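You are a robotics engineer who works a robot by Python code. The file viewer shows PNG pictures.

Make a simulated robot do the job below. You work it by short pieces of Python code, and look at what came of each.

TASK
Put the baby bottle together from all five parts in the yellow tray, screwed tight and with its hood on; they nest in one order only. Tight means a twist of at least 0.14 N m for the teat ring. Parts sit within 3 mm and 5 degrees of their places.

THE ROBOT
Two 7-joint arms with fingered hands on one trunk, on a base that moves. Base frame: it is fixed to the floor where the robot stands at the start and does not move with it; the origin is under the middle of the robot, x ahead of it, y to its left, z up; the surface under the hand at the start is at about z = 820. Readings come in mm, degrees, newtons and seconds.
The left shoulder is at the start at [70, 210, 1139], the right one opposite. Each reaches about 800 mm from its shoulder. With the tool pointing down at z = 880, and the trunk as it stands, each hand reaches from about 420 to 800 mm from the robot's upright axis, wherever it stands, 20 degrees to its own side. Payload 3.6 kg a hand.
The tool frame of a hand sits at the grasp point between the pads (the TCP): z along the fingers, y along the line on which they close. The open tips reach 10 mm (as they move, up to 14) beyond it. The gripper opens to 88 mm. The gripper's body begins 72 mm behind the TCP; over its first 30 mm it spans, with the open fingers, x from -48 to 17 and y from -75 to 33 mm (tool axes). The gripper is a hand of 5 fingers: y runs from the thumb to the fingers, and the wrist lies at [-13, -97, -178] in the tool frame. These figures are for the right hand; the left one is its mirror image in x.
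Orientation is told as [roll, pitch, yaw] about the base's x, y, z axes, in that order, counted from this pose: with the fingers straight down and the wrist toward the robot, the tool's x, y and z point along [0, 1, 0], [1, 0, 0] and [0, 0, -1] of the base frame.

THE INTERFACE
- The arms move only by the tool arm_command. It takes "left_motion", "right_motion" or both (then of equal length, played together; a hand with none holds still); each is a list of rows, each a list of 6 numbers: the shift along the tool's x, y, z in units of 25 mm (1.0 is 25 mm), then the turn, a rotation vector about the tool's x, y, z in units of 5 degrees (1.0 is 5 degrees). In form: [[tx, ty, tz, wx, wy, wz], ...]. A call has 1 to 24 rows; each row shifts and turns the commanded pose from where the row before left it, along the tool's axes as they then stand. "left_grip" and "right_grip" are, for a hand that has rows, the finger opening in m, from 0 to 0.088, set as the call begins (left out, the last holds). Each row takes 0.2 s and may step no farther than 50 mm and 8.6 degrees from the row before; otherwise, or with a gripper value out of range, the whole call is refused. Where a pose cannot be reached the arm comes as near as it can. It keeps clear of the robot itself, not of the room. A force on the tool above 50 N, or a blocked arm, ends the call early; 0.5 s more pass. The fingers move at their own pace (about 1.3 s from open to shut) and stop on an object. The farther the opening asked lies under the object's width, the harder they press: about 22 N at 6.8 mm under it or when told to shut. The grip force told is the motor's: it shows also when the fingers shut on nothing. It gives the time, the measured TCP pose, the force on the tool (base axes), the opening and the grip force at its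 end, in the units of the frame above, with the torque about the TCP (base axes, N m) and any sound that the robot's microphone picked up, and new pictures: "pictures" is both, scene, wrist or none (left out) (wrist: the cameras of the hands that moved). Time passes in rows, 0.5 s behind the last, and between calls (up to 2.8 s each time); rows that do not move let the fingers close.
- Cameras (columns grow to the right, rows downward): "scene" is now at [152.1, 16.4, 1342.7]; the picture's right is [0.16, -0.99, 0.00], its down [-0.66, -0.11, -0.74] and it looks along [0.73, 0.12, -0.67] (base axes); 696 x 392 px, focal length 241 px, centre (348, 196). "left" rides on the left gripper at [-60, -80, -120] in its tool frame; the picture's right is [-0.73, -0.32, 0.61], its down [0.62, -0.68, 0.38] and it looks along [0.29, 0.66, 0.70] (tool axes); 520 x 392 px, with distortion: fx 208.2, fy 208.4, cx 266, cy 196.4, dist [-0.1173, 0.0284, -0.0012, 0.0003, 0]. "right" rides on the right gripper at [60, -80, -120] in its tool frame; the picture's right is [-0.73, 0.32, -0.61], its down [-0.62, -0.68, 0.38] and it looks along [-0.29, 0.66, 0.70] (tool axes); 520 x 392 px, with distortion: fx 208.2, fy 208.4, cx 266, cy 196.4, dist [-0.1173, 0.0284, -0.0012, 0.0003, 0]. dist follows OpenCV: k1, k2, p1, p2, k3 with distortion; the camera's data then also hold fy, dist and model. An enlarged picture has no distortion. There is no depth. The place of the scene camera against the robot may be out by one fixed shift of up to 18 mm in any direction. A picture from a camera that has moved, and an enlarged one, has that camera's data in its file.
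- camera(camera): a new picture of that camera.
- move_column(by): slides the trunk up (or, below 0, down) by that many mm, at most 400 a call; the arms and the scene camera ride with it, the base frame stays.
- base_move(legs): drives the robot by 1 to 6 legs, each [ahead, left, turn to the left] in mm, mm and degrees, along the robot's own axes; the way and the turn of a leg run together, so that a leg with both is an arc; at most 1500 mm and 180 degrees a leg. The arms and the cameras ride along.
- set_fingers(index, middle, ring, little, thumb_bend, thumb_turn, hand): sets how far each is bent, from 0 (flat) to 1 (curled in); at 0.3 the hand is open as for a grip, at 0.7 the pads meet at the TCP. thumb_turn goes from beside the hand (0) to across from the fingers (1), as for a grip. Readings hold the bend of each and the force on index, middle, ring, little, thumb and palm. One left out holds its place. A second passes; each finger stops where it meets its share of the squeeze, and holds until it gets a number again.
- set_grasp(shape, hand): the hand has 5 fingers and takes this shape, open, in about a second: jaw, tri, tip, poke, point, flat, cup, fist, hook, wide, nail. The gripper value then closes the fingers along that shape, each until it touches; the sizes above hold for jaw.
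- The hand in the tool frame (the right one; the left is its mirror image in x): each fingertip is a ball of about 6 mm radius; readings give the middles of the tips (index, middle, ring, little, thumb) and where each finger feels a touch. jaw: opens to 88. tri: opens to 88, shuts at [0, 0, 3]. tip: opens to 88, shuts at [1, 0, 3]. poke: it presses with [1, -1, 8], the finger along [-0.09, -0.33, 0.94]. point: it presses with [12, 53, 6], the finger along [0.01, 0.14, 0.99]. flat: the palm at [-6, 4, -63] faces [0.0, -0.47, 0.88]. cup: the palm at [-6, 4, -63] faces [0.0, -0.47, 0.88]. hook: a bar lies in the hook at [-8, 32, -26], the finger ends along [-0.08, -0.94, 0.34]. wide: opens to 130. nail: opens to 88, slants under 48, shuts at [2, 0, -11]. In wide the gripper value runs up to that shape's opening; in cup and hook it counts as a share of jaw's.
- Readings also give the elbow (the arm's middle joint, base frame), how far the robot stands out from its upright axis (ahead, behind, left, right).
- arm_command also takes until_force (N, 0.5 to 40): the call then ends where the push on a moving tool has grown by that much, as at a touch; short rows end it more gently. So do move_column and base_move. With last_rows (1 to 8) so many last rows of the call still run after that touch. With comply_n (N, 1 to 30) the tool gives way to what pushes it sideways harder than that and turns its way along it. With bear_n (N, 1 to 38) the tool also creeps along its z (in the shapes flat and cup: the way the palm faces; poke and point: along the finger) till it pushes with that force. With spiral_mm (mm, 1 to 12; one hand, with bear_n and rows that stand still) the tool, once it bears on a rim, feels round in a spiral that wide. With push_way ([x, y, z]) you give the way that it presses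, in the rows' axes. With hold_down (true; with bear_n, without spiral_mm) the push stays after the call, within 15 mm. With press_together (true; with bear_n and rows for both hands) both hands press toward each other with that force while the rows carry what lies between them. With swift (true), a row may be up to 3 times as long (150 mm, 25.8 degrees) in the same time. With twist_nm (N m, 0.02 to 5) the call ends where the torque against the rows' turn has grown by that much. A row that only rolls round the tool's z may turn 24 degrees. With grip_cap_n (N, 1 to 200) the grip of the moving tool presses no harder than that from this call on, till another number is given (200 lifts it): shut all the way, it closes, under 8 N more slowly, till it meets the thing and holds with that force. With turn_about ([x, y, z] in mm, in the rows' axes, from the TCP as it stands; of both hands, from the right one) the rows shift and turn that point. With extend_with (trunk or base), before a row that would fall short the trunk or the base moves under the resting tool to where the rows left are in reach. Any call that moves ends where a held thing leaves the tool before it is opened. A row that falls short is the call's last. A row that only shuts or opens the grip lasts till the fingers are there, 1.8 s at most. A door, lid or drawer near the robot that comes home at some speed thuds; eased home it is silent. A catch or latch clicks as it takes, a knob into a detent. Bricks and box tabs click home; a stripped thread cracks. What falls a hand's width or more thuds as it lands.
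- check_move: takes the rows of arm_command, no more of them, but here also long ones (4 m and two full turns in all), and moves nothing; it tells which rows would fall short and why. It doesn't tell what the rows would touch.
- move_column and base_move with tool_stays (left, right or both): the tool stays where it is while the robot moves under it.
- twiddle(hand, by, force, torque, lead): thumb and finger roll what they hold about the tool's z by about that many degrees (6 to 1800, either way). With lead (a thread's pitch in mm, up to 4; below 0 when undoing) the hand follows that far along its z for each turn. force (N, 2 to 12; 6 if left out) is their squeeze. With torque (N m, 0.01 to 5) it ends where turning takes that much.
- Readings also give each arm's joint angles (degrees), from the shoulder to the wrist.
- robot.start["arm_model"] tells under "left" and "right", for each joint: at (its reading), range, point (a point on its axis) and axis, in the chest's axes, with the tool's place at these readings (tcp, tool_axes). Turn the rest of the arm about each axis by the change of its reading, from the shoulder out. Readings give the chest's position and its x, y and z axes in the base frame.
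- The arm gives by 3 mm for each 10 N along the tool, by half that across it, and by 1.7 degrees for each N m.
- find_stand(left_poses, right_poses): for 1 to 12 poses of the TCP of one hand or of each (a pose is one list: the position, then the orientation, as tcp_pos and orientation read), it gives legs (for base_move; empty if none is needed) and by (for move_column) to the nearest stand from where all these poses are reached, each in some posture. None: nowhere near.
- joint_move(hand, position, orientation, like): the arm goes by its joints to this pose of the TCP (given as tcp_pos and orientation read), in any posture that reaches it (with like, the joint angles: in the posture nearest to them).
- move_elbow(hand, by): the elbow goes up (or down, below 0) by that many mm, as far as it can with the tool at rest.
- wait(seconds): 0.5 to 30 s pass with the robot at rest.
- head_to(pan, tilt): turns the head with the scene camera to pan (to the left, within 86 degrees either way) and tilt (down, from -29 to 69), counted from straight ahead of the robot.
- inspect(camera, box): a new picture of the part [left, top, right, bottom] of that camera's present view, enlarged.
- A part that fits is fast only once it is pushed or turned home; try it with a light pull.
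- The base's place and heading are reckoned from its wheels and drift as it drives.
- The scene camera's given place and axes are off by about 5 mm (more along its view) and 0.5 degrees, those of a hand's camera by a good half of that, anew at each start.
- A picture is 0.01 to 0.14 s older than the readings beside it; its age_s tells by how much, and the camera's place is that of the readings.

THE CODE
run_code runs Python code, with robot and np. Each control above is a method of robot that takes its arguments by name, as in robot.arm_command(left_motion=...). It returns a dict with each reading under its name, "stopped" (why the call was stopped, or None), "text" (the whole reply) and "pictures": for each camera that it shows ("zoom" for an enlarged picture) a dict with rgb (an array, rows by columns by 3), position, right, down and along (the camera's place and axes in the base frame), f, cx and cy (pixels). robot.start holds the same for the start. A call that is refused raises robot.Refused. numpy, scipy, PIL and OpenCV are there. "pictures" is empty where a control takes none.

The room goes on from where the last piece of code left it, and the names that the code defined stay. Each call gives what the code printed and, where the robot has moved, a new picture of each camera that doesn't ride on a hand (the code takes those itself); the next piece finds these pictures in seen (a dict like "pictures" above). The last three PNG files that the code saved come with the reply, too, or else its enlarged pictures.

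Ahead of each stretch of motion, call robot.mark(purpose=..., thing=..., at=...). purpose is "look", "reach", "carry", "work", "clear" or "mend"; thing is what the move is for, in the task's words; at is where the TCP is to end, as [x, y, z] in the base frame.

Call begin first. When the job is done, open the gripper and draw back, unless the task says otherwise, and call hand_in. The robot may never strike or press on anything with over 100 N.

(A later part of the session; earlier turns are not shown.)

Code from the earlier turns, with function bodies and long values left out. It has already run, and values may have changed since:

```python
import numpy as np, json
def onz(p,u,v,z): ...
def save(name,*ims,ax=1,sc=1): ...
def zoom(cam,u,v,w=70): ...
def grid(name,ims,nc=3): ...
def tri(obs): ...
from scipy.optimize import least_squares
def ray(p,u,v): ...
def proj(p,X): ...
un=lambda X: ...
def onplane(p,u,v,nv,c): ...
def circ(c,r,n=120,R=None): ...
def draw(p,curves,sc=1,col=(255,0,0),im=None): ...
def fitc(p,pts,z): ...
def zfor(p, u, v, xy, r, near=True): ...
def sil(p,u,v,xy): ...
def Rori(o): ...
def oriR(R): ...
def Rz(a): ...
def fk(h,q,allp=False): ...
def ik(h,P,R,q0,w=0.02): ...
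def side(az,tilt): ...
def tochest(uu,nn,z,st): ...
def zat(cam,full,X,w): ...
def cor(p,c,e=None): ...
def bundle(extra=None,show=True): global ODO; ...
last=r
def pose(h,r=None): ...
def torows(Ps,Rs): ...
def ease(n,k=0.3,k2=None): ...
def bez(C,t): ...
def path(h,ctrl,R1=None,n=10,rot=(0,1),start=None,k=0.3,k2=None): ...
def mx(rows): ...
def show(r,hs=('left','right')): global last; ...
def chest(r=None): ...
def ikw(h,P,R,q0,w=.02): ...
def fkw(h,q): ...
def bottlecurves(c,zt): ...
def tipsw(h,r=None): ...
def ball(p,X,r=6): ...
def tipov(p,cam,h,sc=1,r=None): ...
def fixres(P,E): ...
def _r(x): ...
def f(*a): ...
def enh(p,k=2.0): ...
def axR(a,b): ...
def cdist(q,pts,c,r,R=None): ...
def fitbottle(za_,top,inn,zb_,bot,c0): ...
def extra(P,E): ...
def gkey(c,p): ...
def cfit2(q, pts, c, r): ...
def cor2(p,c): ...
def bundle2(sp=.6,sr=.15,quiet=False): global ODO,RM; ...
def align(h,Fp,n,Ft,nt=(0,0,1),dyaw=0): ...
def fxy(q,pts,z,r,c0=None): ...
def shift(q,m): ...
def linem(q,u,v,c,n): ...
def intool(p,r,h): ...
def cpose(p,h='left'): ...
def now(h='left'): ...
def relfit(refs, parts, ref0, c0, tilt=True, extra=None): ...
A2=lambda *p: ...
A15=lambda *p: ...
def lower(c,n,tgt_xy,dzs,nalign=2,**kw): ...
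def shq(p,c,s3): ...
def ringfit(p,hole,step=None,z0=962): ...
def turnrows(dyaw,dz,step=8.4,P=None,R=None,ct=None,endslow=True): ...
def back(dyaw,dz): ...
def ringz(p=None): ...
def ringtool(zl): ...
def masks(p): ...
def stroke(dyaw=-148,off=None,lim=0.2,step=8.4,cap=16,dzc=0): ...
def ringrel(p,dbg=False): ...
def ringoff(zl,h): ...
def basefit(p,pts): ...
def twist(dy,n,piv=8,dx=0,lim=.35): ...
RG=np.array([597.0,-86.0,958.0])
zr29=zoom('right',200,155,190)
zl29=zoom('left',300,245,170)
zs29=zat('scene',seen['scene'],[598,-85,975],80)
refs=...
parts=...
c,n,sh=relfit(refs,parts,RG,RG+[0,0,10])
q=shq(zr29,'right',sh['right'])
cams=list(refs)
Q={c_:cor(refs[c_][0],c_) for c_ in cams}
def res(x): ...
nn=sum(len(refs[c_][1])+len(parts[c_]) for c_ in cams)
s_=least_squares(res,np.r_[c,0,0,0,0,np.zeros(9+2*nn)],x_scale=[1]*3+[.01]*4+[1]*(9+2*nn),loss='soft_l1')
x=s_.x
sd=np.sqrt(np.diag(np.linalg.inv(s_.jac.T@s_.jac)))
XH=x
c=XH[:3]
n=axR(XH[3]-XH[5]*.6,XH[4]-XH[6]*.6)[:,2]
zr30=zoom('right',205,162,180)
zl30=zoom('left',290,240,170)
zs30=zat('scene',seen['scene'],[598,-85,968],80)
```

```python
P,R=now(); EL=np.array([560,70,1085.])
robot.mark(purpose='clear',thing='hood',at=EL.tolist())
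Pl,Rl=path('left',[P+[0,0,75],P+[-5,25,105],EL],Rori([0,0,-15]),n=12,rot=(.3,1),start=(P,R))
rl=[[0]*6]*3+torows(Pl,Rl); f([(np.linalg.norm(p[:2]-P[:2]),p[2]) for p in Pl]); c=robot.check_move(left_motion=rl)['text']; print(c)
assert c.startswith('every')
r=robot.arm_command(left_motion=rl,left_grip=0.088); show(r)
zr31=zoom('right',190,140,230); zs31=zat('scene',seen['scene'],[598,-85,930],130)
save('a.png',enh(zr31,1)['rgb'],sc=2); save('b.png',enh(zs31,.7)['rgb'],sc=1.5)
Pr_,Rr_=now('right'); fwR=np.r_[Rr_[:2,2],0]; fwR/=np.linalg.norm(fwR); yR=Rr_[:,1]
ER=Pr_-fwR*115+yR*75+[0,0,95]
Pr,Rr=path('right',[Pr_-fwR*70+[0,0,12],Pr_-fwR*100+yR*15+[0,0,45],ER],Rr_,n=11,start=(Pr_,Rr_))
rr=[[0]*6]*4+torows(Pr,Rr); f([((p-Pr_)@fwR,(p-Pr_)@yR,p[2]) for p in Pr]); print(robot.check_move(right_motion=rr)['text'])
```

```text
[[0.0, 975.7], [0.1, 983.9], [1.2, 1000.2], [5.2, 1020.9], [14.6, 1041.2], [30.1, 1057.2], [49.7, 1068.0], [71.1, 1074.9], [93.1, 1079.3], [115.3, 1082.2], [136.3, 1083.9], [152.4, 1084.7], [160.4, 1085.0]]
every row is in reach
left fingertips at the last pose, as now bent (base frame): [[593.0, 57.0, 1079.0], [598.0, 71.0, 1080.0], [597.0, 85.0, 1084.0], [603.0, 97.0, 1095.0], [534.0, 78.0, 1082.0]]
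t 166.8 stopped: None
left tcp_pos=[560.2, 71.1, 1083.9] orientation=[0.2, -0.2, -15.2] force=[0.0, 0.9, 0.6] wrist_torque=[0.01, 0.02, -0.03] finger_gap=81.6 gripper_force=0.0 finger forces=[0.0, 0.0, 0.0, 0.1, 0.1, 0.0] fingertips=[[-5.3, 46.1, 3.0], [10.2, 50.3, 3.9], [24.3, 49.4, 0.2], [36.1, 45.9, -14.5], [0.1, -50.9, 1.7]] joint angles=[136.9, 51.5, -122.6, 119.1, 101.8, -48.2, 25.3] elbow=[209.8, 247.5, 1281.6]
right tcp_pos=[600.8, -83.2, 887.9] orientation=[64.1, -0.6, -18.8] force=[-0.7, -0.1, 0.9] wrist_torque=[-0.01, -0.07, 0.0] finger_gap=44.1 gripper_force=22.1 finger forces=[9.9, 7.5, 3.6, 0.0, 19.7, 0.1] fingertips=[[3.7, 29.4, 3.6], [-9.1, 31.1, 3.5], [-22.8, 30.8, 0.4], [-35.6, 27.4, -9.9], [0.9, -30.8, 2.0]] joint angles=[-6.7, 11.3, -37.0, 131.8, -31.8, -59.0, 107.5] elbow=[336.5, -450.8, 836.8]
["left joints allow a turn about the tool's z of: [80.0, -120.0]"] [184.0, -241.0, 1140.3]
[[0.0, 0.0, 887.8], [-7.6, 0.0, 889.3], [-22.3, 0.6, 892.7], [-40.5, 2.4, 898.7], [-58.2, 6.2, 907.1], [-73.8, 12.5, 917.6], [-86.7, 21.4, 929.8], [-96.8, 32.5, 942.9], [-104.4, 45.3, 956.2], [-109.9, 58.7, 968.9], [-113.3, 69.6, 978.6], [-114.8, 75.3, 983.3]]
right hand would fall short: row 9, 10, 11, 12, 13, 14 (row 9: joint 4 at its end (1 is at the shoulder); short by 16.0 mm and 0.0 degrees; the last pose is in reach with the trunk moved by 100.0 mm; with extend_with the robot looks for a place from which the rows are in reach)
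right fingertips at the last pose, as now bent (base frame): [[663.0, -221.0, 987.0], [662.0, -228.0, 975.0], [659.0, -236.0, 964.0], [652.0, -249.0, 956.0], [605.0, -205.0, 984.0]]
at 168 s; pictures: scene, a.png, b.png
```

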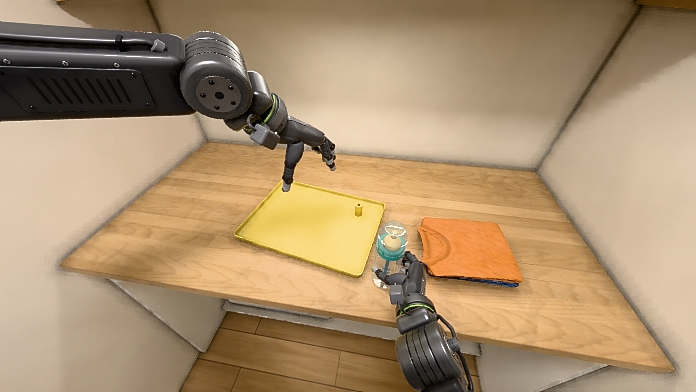

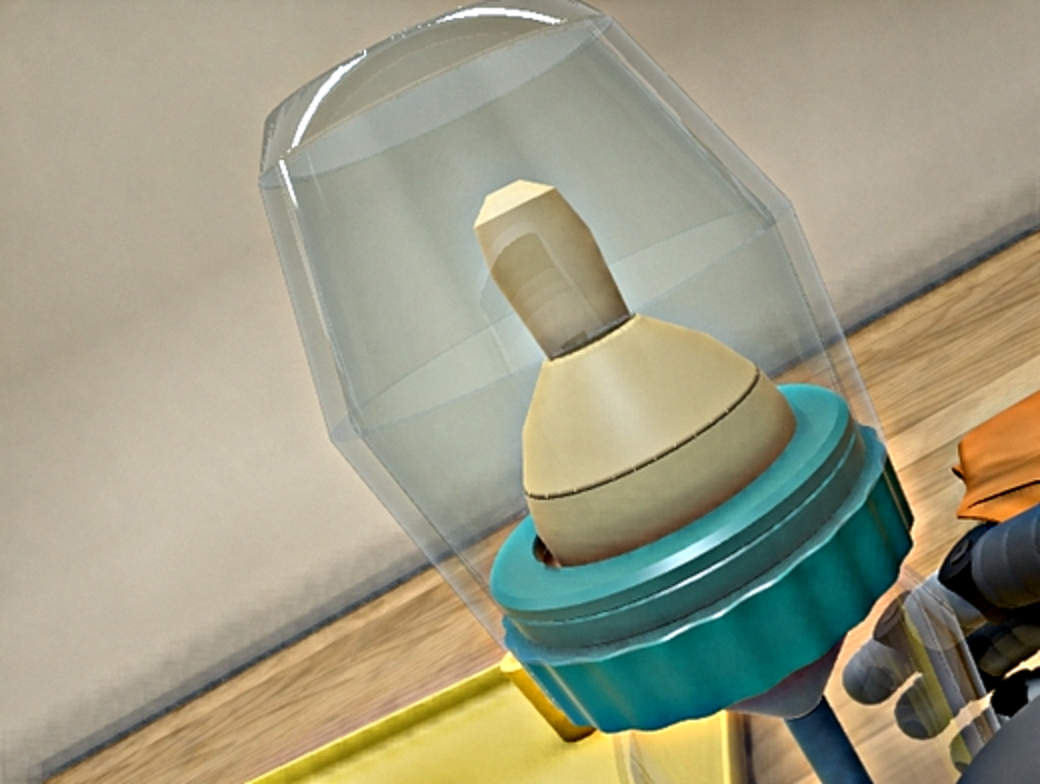

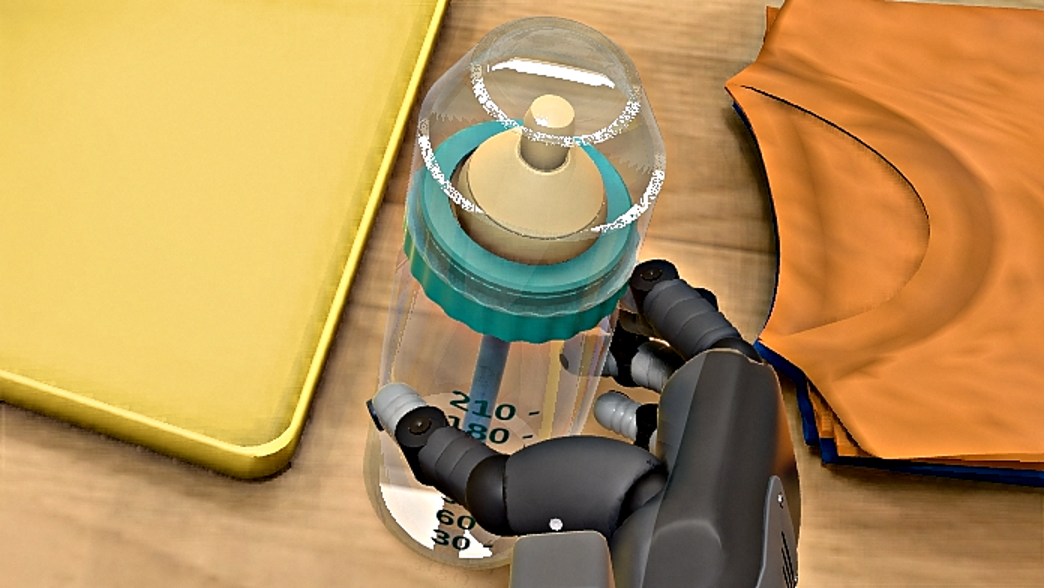

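```python
ER=Pr_-fwR*85+yR*150+[0,0,90]
Pr,Rr=path('right',[Pr_-fwR*60+[0,0,8],Pr_-fwR*80+yR*5+[0,0,45],Pr_-fwR*85+yR*70+[0,0,80],ER],Rr_,n=12,start=(Pr_,Rr_))
rr=[[0]*6]*4+torows(Pr,Rr); print(robot.check_move(right_motion=rr)['text'])
B=np.array([597.5,-86])
for p in Pr:
    th=p+Rr_@[0,-50,1]; tb=p+Rr_@[0,-45,-35]; lo=p+Rr_@[-48,48,-16]; f('thumb gap',np.linalg.norm(th[:2]-B)-35,np.linalg.norm(tb[:2]-B)-39,'low',un(lo))
```

```text
right hand would fall short: row 9, 10, 11 (row 9: joint 4 at its end (1 is at the shoulder); short by 24.0 mm and 0.0 degrees; another posture of the arm reaches the last pose; with extend_with the robot looks for a place from which the rows are in reach)
right fingertips at the last pose, as now bent (base frame): [[743.0, -216.0, 983.0], [743.0, -224.0, 971.0], [739.0, -232.0, 959.0], [733.0, -245.0, 952.0], [685.0, -200.0, 979.0]]
thumb gap 12.5 11.5 low [380.4, 525.9, 851.9]
thumb gap 12.4 16.4 low [386.5, 520.3, 853.3]
thumb gap 15.5 27.4 low [398.5, 509.9, 857.6]
thumb gap 23.0 41.5 low [414.5, 499.3, 866.7]
thumb gap 29.9 53.0 low [432.0, 494.3, 880.0]
thumb gap 33.7 60.1 low [449.4, 497.1, 894.3]
thumb gap 37.0 65.3 low [466.0, 505.4, 907.1]
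thumb gap 42.3 71.1 low [482.2, 517.1, 917.9]
thumb gap 51.1 78.9 low [498.0, 530.8, 926.7]
thumb gap 63.1 89.1 low [513.5, 545.7, 933.8]
thumb gap 77.0 100.9 low [528.0, 560.5, 938.8]
thumb gap 88.8 111.1 low [538.9, 572.1, 941.7]
thumb gap 95.1 116.5 low [544.4, 577.9, 942.9]
at 170 s; pictures: scene
```

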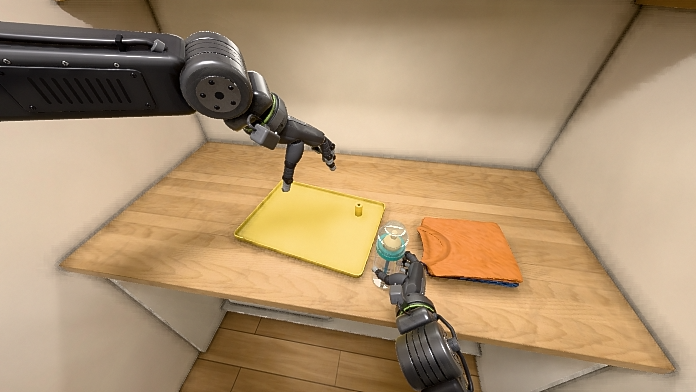

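```python
ER=Pr_-fwR*80+yR*135+[0,0,75]; RE_=side(85,10)
Pr,Rr=path('right',[Pr_-fwR*55+[0,0,8],Pr_-fwR*72+yR*8+[0,0,35],Pr_-fwR*78+yR*65+[0,0,65],ER],RE_,n=12,start=(Pr_,Rr_),rot=(0,.6))
rr=[[0]*6]*4+torows(Pr,Rr); c=robot.check_move(right_motion=rr)['text']; print(c)
q=np.array(last['right_joint angles'])
for p,R_ in zip(Pr,Rr):
    th=p+R_@[0,-50,1]; ix=p+R_@[5,49,2]; lo=p+R_@[-48,48,-16]; q,e,m=ikw('right',p,R_,q)
    f('gaps',np.linalg.norm(th[:2]-B)-35,np.linalg.norm(ix[:2]-B)-35,'low',un(lo),'wrist',un(p+R_@[-13,-97,-178]),q[3])
```

```text
every row is in reach
right fingertips at the last pose, as now bent (base frame): [[731.0, -201.0, 969.0], [733.0, -204.0, 956.0], [731.0, -210.0, 942.0], [728.0, -221.0, 931.0], [671.0, -198.0, 964.0]]
gaps 12.5 17.3 low [380.4, 525.9, 851.9] wrist [377.2, 330.4, 953.1] 131.3
gaps 12.3 16.7 low [385.1, 522.1, 852.5] wrist [386.2, 325.6, 951.7] 132.6
gaps 15.1 18.5 low [394.5, 515.4, 854.7] wrist [403.9, 317.2, 950.1] 135.0
gaps 22.4 26.4 low [407.2, 509.0, 860.3] wrist [427.3, 309.1, 950.2] 137.8
gaps 30.0 39.5 low [421.3, 507.8, 869.4] wrist [452.5, 306.6, 953.1] 140.0
gaps 35.3 54.6 low [435.0, 513.4, 879.5] wrist [477.2, 311.6, 956.6] 140.6
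gaps 40.2 70.1 low [447.7, 523.7, 888.9] wrist [500.7, 321.9, 958.9] 139.8
gaps 46.7 86.1 low [459.7, 536.8, 897.0] wrist [523.1, 335.5, 959.6] 137.7
gaps 53.7 103.8 low [474.1, 548.6, 904.5] wrist [537.4, 347.3, 967.1] 136.5
gaps 63.3 121.9 low [488.2, 561.5, 910.7] wrist [551.6, 360.2, 973.3] 134.7
gaps 74.4 139.3 low [501.4, 574.1, 915.3] wrist [564.7, 372.8, 977.9] 132.6
gaps 84.0 152.7 low [511.3, 584.1, 918.1] wrist [574.7, 382.8, 980.7] 130.7
gaps 89.1 159.5 low [516.3, 589.1, 919.2] wrist [579.7, 387.8, 981.8] 129.6
at 172 s; pictures: scene
```

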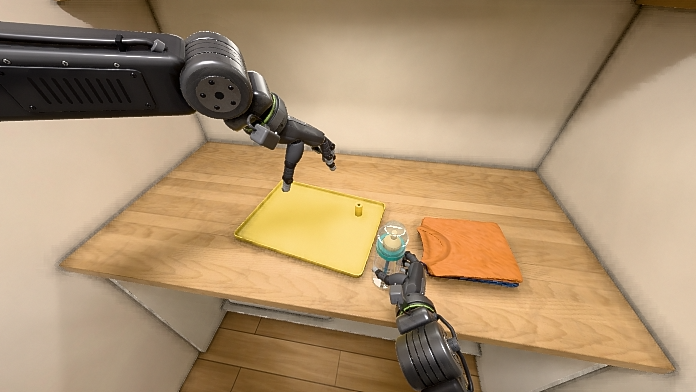

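```python
robot.mark(purpose='clear',thing='baby bottle',at=ER.tolist())
r=robot.arm_command(right_motion=rr,right_grip=0.088); show(r)
Sf=robot.camera(camera='scene')['pictures']['scene']; Rf=robot.camera(camera='right')['pictures']['right']; Lf=robot.camera(camera='left')['pictures']['left']
print(proj(Rf,[598,-86,920]),proj(Lf,[598,-86,920]))
zsf=zat('scene',Sf,[598,-86,925],140); zrf=zat('right',Rf,[598,-86,920],260)
save('a.png',enh(zsf,.7)['rgb'],sc=1.5); save('b.png',enh(zrf,.7)['rgb'],sc=2); save('c.png',Lf['rgb'],Rf['rgb'],sc=1.5)
```

```text
t 181.0 stopped: None
left tcp_pos=[561.8, 70.8, 1082.9] orientation=[0.3, -0.2, -15.2] force=[-0.4, 0.2, 0.1] wrist_torque=[0.0, 0.0, 0.02] finger_gap=81.6 gripper_force=0.1 finger forces=[0.0, 0.0, 0.1, 0.0, 0.0, 0.0] fingertips=[[-5.3, 46.1, 3.0], [10.2, 50.3, 3.9], [24.3, 49.4, 0.2], [36.1, 45.9, -14.5], [0.1, -50.9, 1.7]] joint angles=[136.7, 51.5, -122.8, 119.2, 101.4, -48.0, 25.6] elbow=[211.8, 245.0, 1287.3]
right tcp_pos=[700.2, -203.1, 965.7] orientation=[79.9, -0.4, -5.2] force=[-1.1, -0.3, -0.5] wrist_torque=[0.02, 0.02, 0.0] finger_gap=81.0 gripper_force=0.1 finger forces=[0.0, 0.1, 0.1, 0.0, 0.0, 0.0] fingertips=[[5.3, 50.7, 1.6], [-8.5, 49.6, 2.8], [-23.4, 49.9, 0.1], [-35.8, 48.5, -16.3], [-0.7, -50.8, 0.1]] joint angles=[-5.1, 52.5, -13.9, 130.7, 7.3, -24.4, 125.2] elbow=[436.6, -621.7, 949.5]
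["right joints allow a turn about the tool's z of: [170.0, -360.0]"] [184.1, -241.7, 1143.8]
[[164.  382.5]] [[398.5 160.4]]
at 181 s; pictures: scene, a.png, b.png, c.png
```

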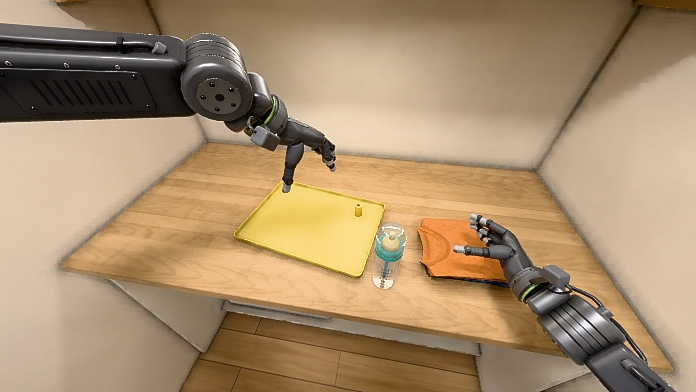

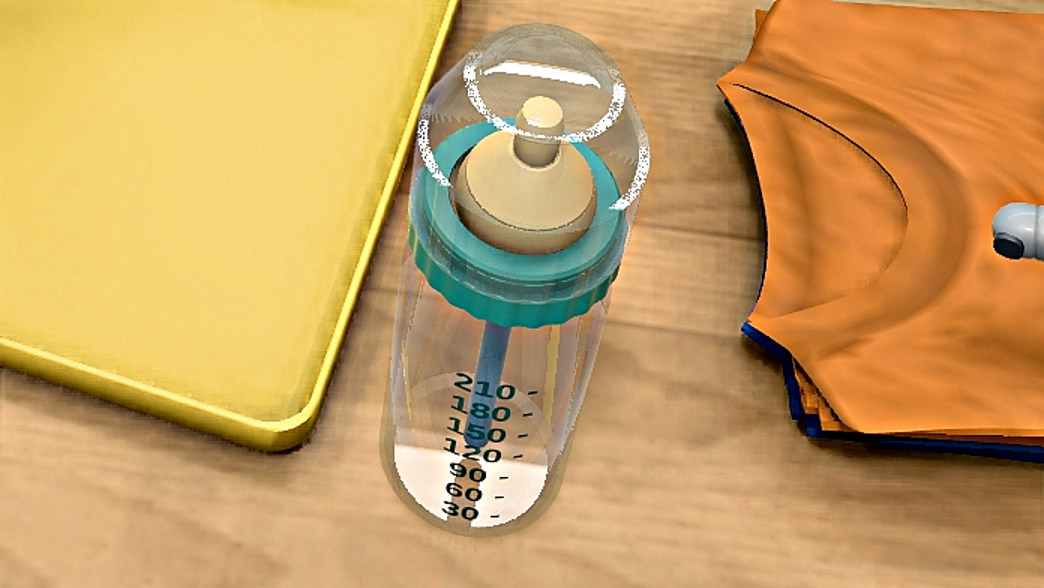

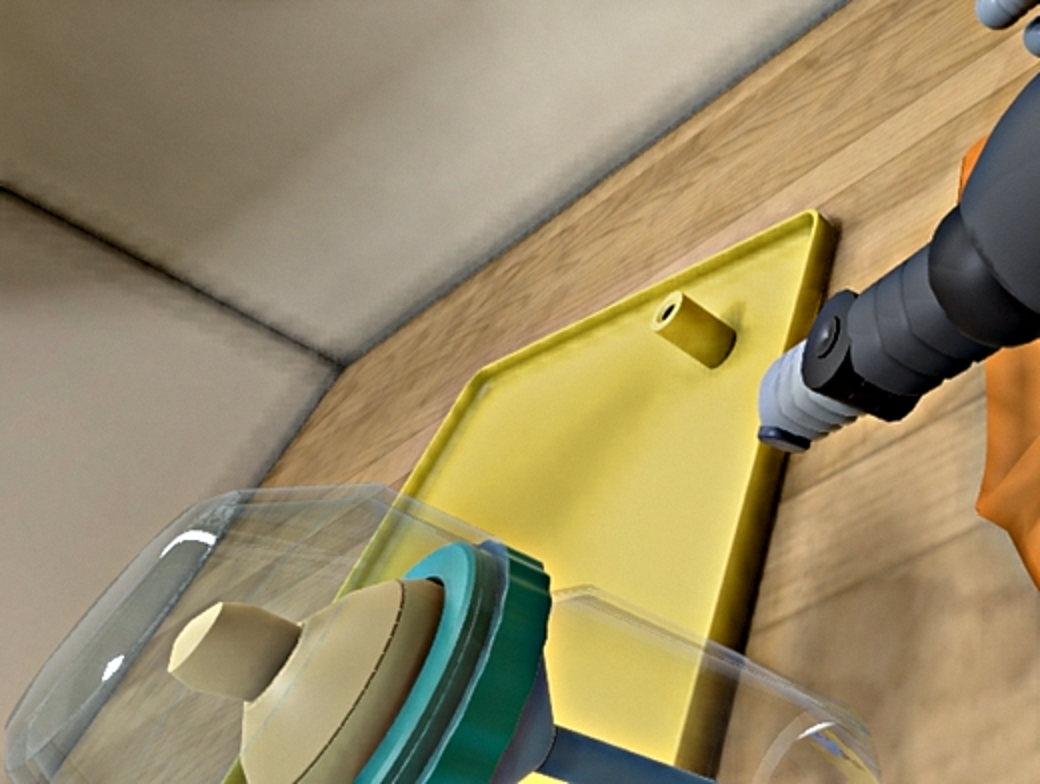

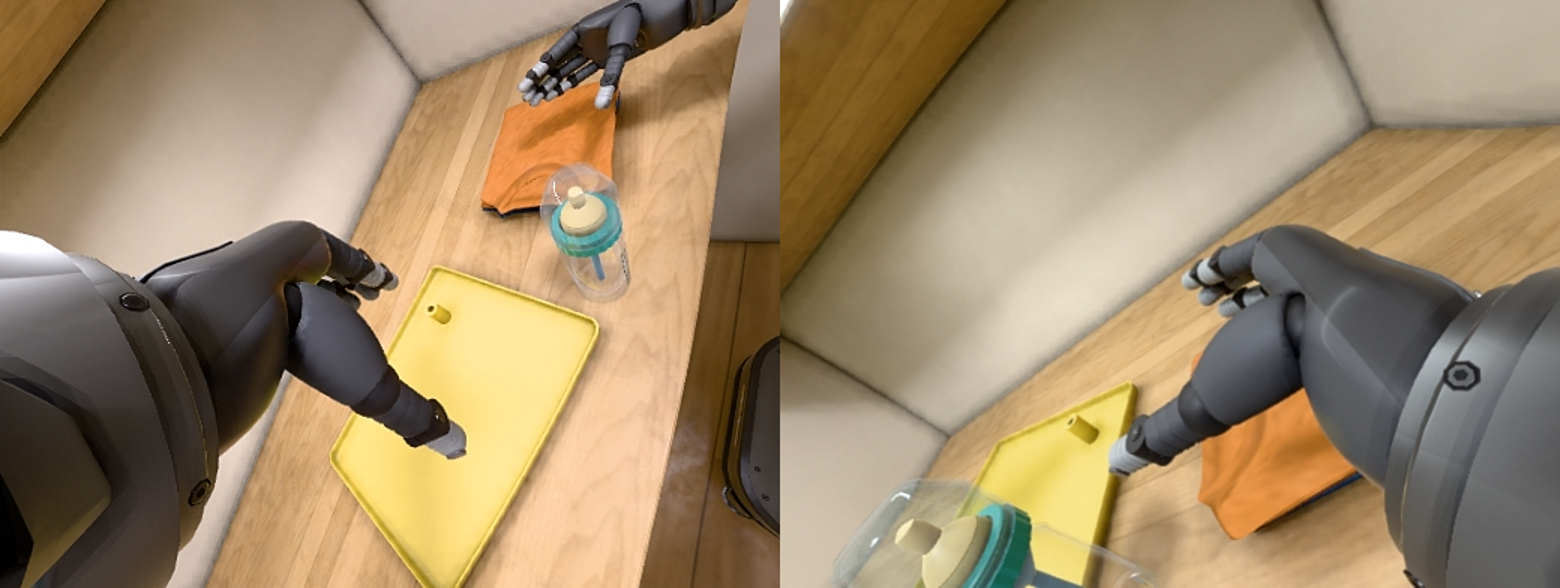

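Request:
hand_in()

```text
Handed in.
```

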